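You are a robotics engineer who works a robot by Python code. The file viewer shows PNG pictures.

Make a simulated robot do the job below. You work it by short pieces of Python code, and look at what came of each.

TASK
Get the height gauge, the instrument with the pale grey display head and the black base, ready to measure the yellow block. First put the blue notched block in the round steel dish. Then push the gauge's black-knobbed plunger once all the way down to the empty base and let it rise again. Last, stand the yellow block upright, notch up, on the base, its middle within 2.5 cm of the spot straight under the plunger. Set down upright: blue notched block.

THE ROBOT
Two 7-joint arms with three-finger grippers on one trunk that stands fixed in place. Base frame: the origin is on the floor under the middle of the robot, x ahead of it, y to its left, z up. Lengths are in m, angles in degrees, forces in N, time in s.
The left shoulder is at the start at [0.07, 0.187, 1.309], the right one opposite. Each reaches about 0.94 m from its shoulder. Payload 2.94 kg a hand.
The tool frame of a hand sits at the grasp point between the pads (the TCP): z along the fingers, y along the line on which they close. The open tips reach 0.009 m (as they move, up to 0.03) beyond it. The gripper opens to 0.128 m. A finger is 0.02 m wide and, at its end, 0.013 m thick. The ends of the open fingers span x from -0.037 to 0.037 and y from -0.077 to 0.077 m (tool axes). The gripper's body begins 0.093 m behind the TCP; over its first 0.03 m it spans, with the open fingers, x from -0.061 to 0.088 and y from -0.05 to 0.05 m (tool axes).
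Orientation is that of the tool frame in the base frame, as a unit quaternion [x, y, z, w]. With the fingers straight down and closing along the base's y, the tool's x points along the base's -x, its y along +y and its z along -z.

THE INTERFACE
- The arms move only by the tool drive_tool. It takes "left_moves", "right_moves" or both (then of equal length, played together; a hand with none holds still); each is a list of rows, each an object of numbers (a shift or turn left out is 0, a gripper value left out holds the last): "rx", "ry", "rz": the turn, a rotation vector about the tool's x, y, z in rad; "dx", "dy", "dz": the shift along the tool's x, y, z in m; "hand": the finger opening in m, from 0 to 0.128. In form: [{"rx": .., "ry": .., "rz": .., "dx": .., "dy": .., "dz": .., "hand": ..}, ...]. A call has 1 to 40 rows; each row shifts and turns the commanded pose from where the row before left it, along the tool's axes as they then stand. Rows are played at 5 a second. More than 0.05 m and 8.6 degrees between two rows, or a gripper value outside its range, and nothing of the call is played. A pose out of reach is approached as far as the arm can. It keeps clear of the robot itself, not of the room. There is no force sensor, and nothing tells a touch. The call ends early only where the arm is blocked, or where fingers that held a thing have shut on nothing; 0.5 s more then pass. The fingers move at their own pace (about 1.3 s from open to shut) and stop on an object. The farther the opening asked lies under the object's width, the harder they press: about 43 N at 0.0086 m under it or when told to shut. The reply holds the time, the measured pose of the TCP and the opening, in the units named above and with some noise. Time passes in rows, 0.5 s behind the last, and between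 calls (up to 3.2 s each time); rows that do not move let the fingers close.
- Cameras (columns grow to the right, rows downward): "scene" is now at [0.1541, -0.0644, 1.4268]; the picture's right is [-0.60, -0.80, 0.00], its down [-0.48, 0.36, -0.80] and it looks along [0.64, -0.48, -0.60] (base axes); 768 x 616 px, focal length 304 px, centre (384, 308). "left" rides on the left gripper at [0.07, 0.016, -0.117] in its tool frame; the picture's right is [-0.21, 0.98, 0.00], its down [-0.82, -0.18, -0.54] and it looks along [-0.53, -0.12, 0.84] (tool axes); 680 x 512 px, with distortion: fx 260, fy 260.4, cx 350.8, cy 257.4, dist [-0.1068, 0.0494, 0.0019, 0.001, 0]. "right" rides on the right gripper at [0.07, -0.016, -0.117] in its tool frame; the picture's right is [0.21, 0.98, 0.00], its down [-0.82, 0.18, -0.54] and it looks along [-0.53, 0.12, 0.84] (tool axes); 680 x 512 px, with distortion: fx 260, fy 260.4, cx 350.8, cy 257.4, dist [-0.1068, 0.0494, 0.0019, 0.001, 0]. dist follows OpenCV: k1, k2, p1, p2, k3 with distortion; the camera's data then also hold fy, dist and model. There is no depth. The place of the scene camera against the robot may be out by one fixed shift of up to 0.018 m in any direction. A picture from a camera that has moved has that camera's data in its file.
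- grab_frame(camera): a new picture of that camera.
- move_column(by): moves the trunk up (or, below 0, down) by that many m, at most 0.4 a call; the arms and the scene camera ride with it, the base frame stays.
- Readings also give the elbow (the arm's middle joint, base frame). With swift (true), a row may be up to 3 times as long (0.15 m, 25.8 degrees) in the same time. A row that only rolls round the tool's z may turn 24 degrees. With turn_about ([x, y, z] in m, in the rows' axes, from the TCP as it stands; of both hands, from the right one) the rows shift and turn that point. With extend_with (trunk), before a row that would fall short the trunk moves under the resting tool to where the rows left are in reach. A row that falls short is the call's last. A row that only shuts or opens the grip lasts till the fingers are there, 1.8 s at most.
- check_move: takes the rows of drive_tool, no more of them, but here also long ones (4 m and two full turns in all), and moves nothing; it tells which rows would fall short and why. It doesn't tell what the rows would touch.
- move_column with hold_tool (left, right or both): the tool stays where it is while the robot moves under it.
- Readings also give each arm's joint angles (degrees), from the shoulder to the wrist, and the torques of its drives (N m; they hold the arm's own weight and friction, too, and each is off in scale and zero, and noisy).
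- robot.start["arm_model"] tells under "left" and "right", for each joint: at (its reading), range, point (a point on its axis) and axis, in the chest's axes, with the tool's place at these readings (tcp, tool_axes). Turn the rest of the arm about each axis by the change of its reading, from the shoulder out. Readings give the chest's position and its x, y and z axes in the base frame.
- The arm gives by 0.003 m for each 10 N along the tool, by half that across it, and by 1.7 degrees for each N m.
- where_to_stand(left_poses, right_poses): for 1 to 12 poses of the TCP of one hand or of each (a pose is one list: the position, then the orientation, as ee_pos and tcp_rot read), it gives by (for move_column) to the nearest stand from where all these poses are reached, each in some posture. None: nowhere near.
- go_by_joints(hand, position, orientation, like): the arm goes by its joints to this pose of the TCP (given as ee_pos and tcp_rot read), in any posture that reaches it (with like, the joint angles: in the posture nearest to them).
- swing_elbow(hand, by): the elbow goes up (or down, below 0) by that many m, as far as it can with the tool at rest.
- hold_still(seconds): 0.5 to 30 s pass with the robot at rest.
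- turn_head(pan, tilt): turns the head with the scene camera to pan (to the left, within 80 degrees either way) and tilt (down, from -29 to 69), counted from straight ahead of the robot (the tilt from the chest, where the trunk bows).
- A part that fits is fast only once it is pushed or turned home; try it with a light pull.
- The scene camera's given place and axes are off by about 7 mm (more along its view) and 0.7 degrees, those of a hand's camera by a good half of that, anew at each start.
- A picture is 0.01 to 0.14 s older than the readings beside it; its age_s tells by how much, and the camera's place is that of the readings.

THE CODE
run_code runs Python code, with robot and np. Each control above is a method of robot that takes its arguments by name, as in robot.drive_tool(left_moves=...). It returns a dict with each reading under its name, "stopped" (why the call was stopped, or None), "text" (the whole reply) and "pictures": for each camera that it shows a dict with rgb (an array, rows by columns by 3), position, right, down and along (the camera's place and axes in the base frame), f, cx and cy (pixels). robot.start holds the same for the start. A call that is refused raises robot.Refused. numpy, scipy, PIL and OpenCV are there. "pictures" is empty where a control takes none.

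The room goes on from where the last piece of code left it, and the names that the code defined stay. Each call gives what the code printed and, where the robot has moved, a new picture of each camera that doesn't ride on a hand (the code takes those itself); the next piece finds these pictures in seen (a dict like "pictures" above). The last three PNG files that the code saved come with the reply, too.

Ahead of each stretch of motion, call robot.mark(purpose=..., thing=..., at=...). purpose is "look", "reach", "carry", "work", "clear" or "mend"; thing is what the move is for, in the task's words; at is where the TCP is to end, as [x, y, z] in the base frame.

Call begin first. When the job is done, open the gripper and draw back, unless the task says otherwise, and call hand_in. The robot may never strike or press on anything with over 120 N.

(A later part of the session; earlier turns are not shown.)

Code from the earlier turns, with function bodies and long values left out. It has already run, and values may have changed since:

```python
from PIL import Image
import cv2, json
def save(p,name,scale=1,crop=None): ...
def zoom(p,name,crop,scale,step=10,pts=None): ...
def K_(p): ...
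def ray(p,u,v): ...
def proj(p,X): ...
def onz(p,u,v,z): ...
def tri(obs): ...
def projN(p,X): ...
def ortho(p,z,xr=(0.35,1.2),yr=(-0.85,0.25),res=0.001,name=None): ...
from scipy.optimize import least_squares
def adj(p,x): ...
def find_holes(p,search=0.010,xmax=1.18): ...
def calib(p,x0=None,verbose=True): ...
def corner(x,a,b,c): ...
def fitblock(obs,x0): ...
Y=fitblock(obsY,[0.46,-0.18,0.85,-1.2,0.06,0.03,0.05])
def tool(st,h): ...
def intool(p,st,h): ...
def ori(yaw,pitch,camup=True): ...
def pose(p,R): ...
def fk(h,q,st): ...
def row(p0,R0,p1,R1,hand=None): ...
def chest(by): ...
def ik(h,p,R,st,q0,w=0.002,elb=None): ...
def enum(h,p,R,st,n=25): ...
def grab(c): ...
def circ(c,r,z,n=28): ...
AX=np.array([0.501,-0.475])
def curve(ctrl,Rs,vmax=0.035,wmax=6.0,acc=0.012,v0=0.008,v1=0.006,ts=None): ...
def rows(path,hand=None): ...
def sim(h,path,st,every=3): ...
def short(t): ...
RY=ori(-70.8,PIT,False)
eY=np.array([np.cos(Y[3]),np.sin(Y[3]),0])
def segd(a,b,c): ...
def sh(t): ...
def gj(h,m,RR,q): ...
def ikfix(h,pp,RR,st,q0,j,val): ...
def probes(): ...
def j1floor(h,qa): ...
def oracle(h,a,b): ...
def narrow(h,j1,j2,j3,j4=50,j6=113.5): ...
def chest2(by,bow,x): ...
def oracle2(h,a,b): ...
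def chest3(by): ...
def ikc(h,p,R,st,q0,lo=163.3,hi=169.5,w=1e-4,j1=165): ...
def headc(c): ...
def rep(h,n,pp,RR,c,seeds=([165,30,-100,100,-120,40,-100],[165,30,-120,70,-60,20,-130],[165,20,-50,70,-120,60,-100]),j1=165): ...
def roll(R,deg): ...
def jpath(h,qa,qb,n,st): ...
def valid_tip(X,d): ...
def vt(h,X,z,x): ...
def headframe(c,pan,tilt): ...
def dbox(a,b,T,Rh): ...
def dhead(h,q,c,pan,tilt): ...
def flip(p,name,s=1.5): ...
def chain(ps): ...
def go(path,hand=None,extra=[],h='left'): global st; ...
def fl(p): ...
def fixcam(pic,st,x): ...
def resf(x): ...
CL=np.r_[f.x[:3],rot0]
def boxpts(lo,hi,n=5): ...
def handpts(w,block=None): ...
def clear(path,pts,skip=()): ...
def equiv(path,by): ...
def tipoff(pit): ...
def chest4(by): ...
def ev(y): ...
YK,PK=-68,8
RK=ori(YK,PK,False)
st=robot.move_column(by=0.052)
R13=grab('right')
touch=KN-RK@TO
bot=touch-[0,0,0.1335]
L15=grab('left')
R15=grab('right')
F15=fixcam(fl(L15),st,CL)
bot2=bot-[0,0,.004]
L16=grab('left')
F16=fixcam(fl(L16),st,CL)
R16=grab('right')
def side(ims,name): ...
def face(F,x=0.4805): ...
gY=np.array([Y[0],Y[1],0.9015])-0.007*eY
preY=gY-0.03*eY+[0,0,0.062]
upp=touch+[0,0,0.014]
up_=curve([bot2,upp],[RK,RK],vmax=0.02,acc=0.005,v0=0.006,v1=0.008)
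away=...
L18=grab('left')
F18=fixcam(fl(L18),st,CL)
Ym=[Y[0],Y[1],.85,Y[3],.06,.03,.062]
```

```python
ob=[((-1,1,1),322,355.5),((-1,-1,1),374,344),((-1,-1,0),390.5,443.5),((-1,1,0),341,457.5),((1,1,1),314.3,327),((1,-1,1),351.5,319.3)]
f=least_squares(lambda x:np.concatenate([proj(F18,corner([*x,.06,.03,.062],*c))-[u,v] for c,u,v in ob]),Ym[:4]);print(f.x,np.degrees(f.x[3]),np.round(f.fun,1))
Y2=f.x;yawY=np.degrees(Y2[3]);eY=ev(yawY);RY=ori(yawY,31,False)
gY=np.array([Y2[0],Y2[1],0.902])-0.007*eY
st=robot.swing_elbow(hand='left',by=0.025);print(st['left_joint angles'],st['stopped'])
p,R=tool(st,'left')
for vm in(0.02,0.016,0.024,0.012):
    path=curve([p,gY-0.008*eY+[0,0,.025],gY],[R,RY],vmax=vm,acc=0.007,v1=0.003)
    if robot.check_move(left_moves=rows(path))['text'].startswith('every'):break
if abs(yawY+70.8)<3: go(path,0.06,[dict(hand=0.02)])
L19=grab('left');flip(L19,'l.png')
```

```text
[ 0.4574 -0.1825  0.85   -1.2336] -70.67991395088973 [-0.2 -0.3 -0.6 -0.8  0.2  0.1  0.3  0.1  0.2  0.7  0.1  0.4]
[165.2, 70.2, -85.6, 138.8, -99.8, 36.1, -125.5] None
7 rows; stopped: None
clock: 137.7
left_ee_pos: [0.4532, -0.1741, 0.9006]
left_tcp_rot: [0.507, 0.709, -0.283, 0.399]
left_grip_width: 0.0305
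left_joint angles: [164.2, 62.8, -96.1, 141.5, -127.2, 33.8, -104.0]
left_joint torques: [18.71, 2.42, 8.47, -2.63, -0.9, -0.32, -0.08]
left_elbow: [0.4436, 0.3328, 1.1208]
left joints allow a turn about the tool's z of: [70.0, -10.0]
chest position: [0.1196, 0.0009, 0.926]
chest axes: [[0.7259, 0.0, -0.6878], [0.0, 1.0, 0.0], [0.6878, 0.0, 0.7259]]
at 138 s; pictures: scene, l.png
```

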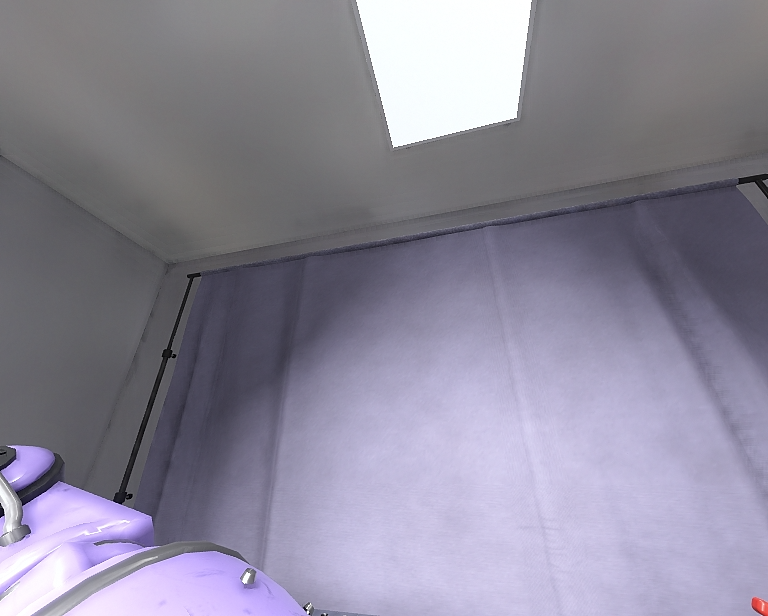

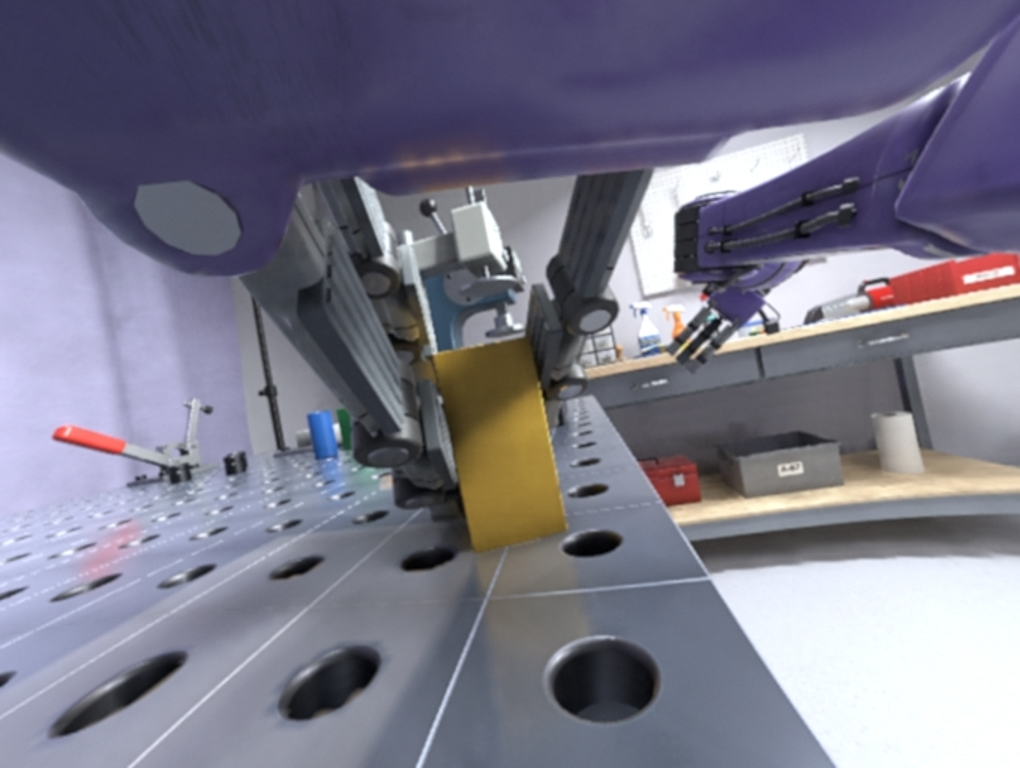

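```python
pg,Rg=tool(st,'left')
off=np.r_[Y2[:2]-pg[:2],0];off=eY*(off@eY);print('block ahead of TCP',off@eY)
blk=(np.array([corner([*(pg+off)[:2],.85,Y2[3],.06,.03,.062],*c) for c in boxpts([-1,-1,0],[1,1,1])])-pg)@Rg
plY=np.r_[AX,pg[2]+0.030-0.001]-off-0.004*eY
path=curve([pg,pg+[0,0,.04],pg+[0,-0.06,.055],plY-0.12*eY+[0,0,.022],plY-0.03*eY+[0,0,.018],plY+[0,0,.016],plY],[Rg,Rg],vmax=0.03,acc=0.005,v0=0.006,v1=0.002)
hpY=np.concatenate([handpts(0.03,blk),boxpts([-.061,-.05,-.093],[-.061,.05,-.093],21)])
cl=clear(path,hpY);print(plY,cl)
print([round(float(clear([x],hpY)['base'][0]),3) for x in path])
if cl['head'][0]>0.011:
    robot.mark(purpose='carry',thing='yellow block',at=[float(v) for v in plY])
    go(path)
L20=grab('left');flip(L20,'l.png');R20=grab('right');zoom(fl(R20),'r.png',(0,50,150,240),5,10)
```

```text
block ahead of TCP 0.009350948863528483
[ 0.4966 -0.4624  0.9296] {'head': (0.014, 16), 'garm': (0.053, 15), 'disc': (0.013, 14), 'col': (0.038, 16), 'base': (0.0, 16), 'rod': (0.069, 14), 'yellow': (0.0, 0), 'table': (0.0, 0), 'pegs': (0.195, 16), 'rim': (0.387, 0)}
[0.193, 0.192, 0.189, 0.179, 0.16, 0.134, 0.106, 0.078, 0.05, 0.026, 0.02, 0.018, 0.017, 0.016, 0.011, 0.003, 0.0]
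16 rows; stopped: None
clock: 141.3
left_ee_pos: [0.4972, -0.4628, 0.9311]
left_tcp_rot: [0.505, 0.708, -0.284, 0.404]
left_grip_width: 0.0299
left_joint angles: [162.2, 18.6, -88.4, 90.1, -112.1, 35.2, -119.5]
left_joint torques: [22.73, 9.54, 8.85, -2.43, -0.23, -0.32, -0.08]
left_elbow: [0.4675, 0.0644, 1.0982]
left joints allow a turn about the tool's z of: [60.0, 0.0]
chest position: [0.1177, 0.0003, 0.9279]
chest axes: [[0.7266, -0.0002, -0.6871], [0.0, 1.0, -0.0002], [0.6871, 0.0001, 0.7266]]
at 142 s; pictures: scene, l.png, r.png
```

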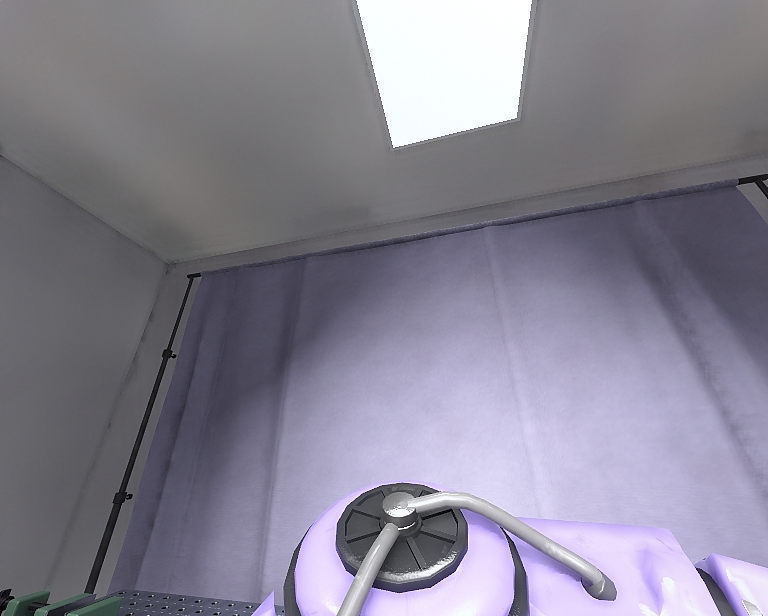

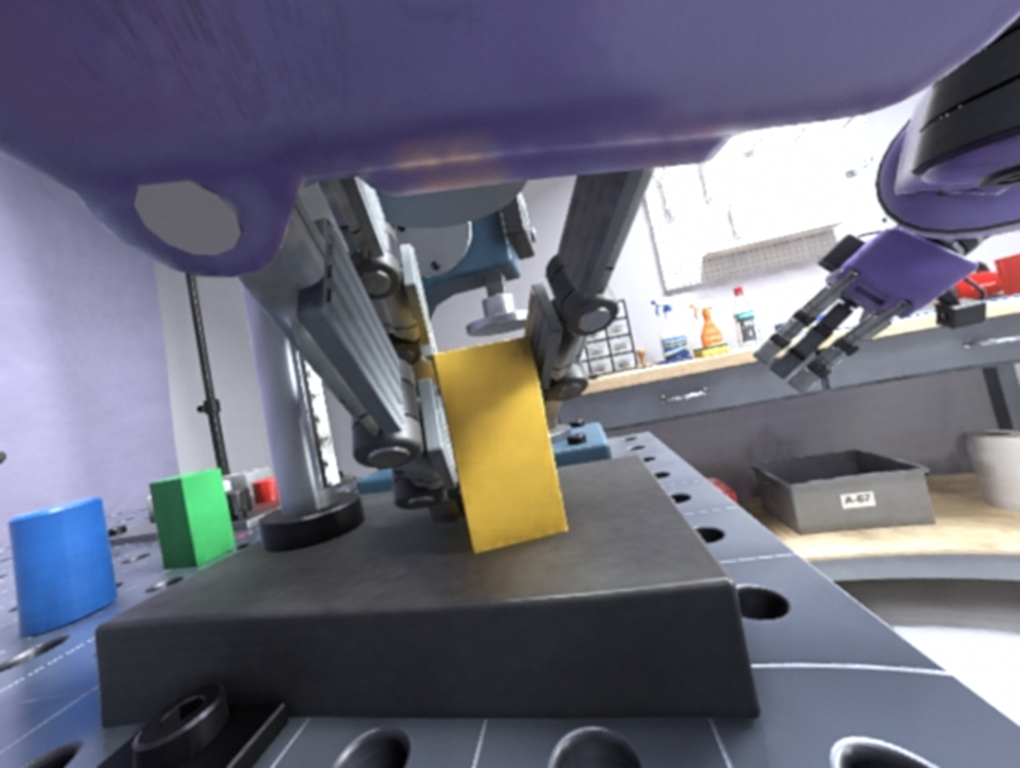

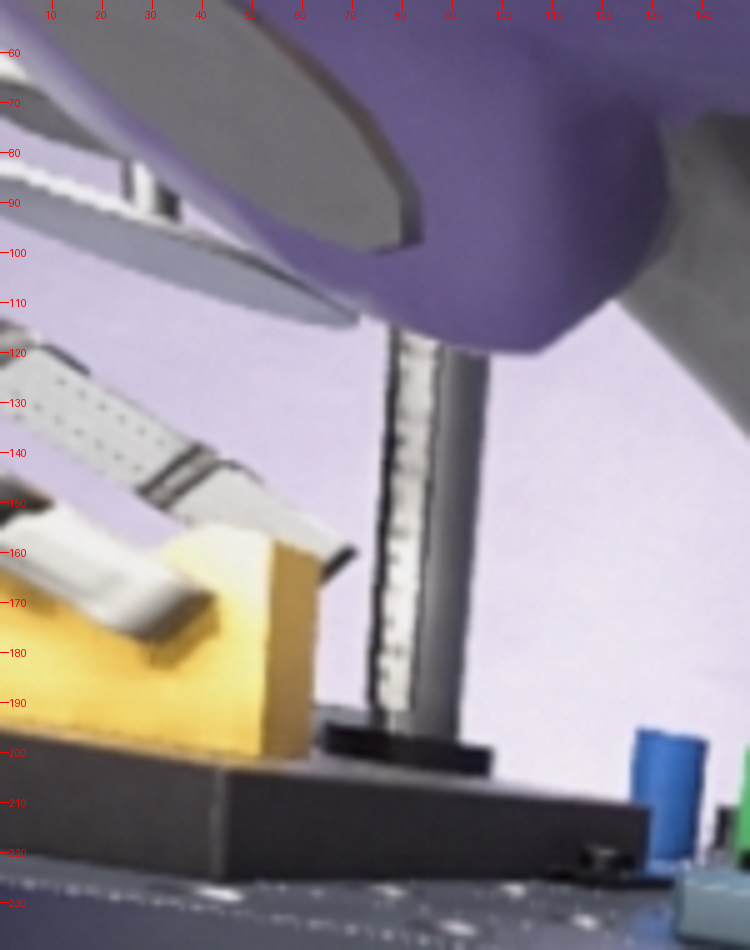

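```python
p,R=tool(st,'left');end=np.array([0.47,-0.25,1.0])
path=curve([p,p-0.05*eY+[0,0,.006],p-0.11*eY+[0,0,.025],end],[R,R],vmax=0.03,acc=0.008,v0=0.006)
print(clear(path,handpts(0.06),skip=('yellow',)))
rr=[dict(hand=0.06)]+rows(path)
c=robot.check_move(left_moves=rr)['text'];print(c)
if c.startswith('every'):
    robot.mark(purpose='clear',thing='yellow block',at=[float(v) for v in end])
    st=robot.drive_tool(left_moves=rr);print(st['text'])
L21=grab('left');flip(L21,'l.png');F21=fixcam(fl(L21),st,CL)
Yf=[*AX,.88,Y2[3],.06,.03,.062]
zoom(F21,'s.png',(260,200,420,440),4,10,[corner(Yf,a,b,c) for a in(-1,1) for b in(-1,1) for c in(0,1)]+circ(AX,.035,1.01,12))
R21=grab('right');zoom(fl(R21),'r.png',(0,50,150,240),5,10)
```

```text
{'head': (0.016, 0), 'garm': (0.055, 0), 'disc': (0.02, 0), 'col': (0.024, 0), 'base': (0.006, 0), 'rod': (0.074, 0), 'table': (0.036, 0), 'pegs': (0.182, 0), 'rim': (0.379, 10)}
every row is in reach
clock: 146.7
left_ee_pos: [0.4718, -0.2491, 1.0008]
left_tcp_rot: [0.506, 0.708, -0.283, 0.403]
left_grip_width: 0.06
left_joint angles: [160.6, 52.4, -76.7, 123.5, -102.4, 44.1, -124.5]
left_joint torques: [21.58, 4.92, 10.07, -3.69, -0.82, -0.72, -0.06]
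left_elbow: [0.4708, 0.2759, 1.1199]
right_ee_pos: [0.1998, -0.8611, 0.8933]
right_tcp_rot: [0.14, 0.885, -0.07, 0.439]
right_grip_width: 0.0
right_joint angles: [160.9, 104.1, 71.6, 58.8, 125.1, 110.7, 75.1]
right_joint torques: [-4.1, -19.03, -6.92, -2.27, 1.65, 0.4, -0.11]
right_elbow: [0.2239, -0.5363, 1.0205]
left joints allow a turn about the tool's z of: [50.0, -10.0]
trunk travel left (down, up): [-0.134, 0.413]
chest position: [0.1181, 0.0001, 0.928]
chest axes: [[0.7263, 0.0, -0.6874], [0.0, 1.0, 0.0], [0.6874, 0.0, 0.7263]]
head pan, tilt: [13.9, -26.9]
at 147 s; pictures: scene, l.png, s.png, r.png
```

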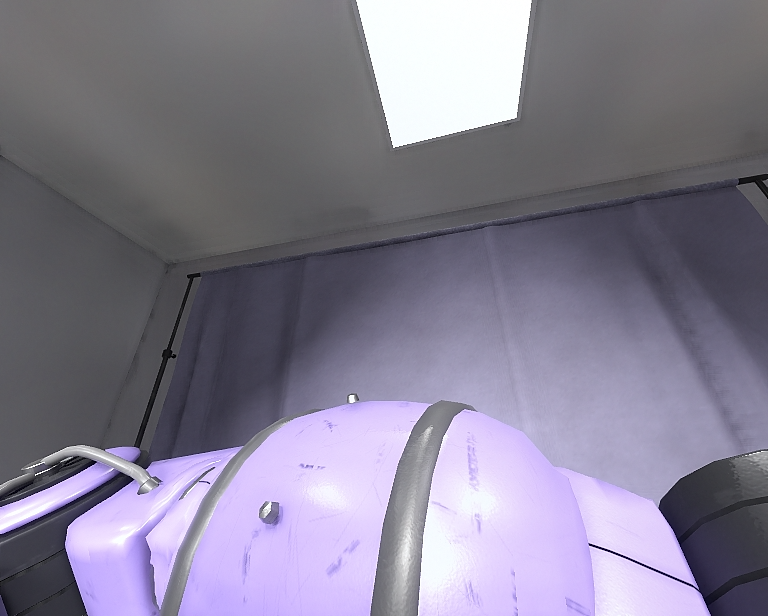

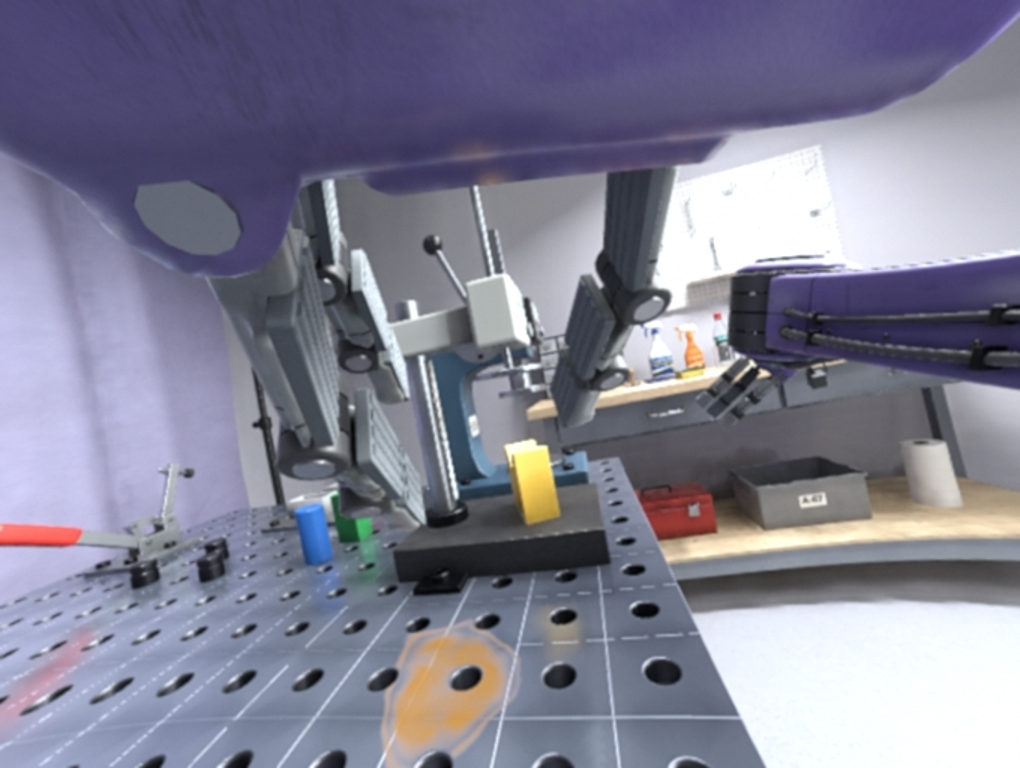

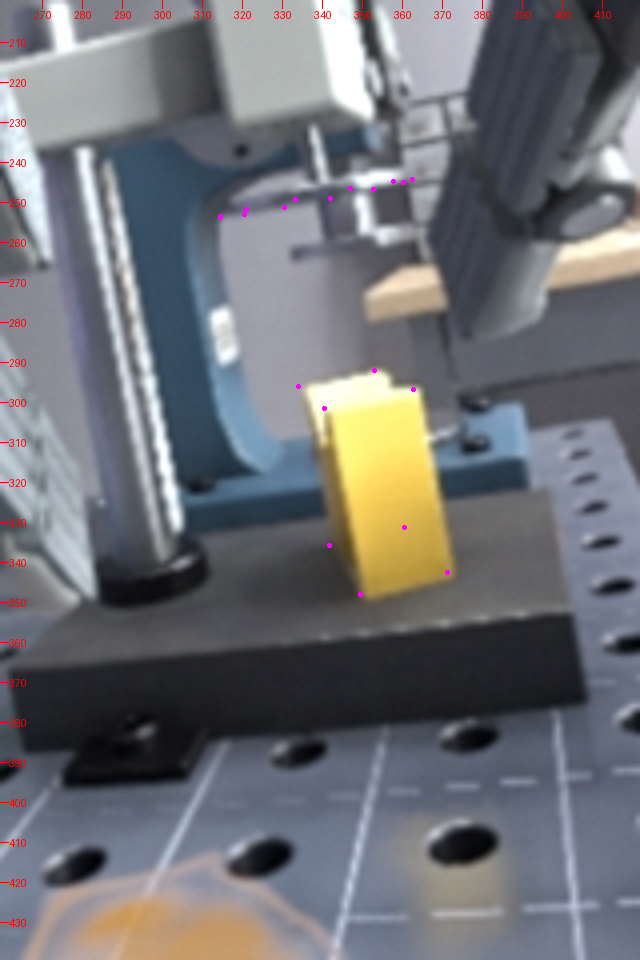

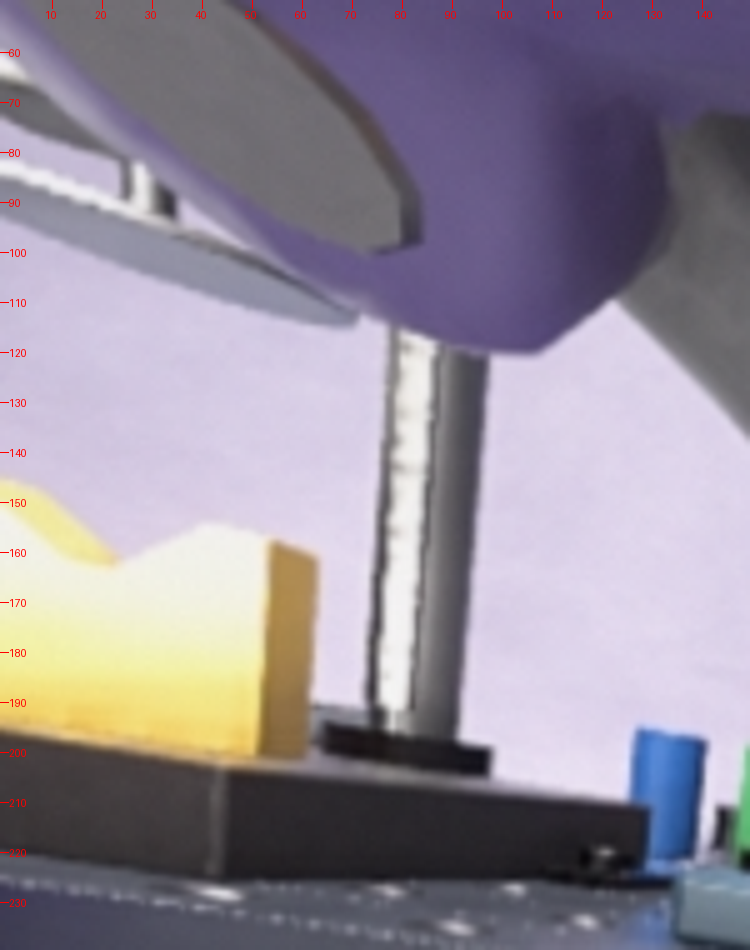

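```python
F21c,x21=calib(F21)
ob=[((-1,1,1),342.3,301.5),((-1,-1,1),364.7,296.7),((-1,-1,0),373,343.5),((-1,1,0),351,349.3),((1,1,1),335.7,295.8),((1,-1,1),355,291.8)]
f=least_squares(lambda x:np.concatenate([proj(F21c,corner([x[0],x[1],.88,x[2],.06,.03,.062],*c))-[u,v] for c,u,v in ob]),[*AX,Y2[3]]);print(f.x,'offset mm',1000*np.linalg.norm(f.x[:2]-AX),np.round(f.fun,1))
robot.mark(purpose='clear',thing='right hand',at=[float(v) for v in st['right_ee_pos']])
st=robot.drive_tool(right_moves=[dict(hand=0.1)]);print(st['stopped'],st['right_grip_width'],st['left_grip_width'],st['left_ee_pos'])
flip(grab('left'),'l.png')
```

```text
25 holes; shift [ 0.0016  0.0003 -0.0006] rot deg [-0.1903 -0.1014  0.019 ] med res 0.17459392177357813
[ 0.5003 -0.4742 -1.2472] offset mm 1.0925539356965888 [-0.2  0.5 -0.3  0.4  0.3 -0.2  0.2 -0.7  0.2  0.7  0.   0.6]
None 0.1004 0.06 [0.4716, -0.2495, 1.0009]
at 149 s; pictures: scene, l.png
```

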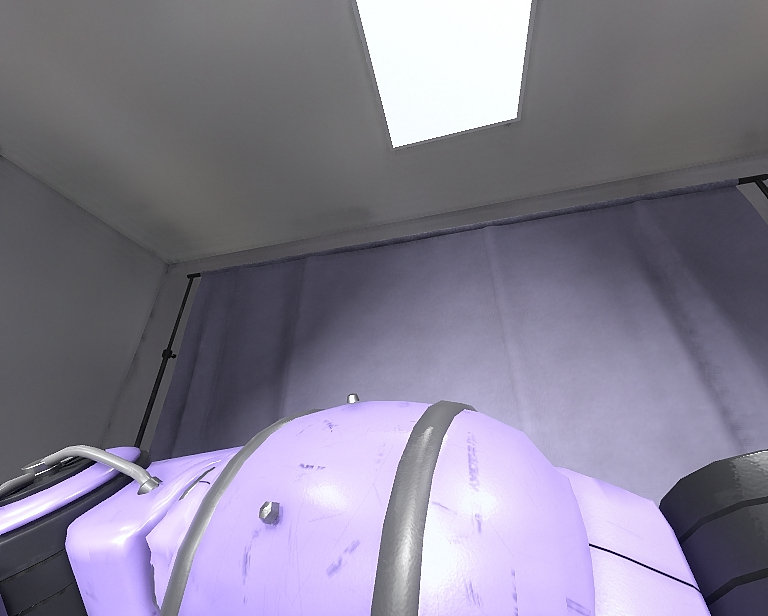

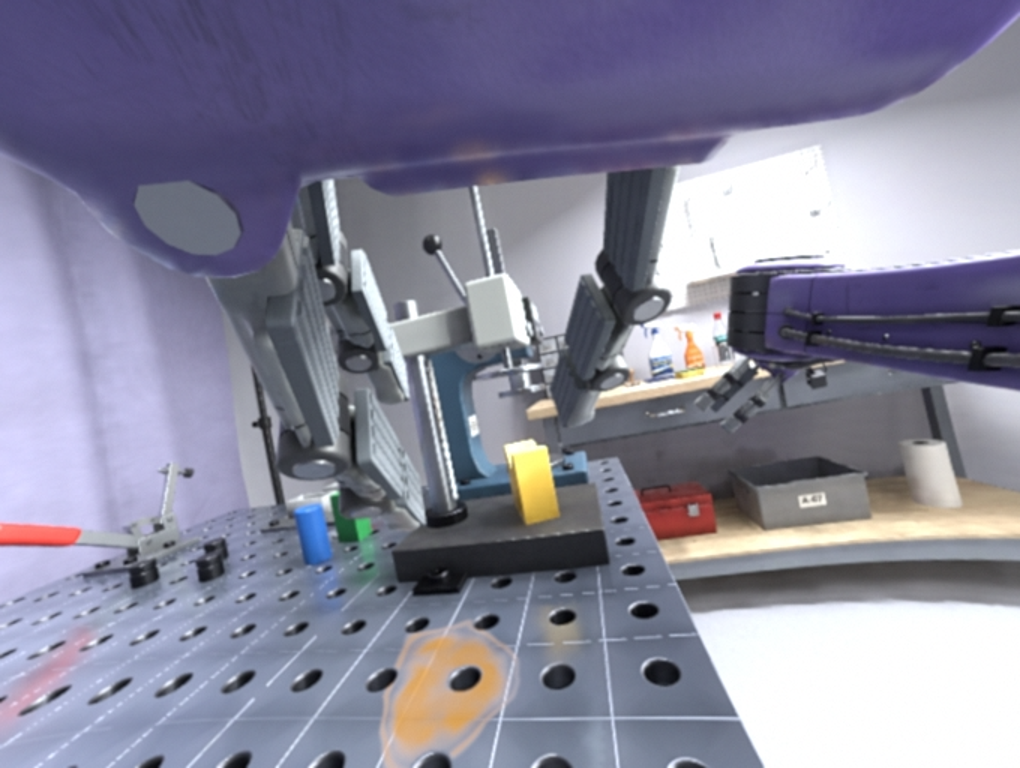

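Request:
hand_in()

```text
Handed in.
```

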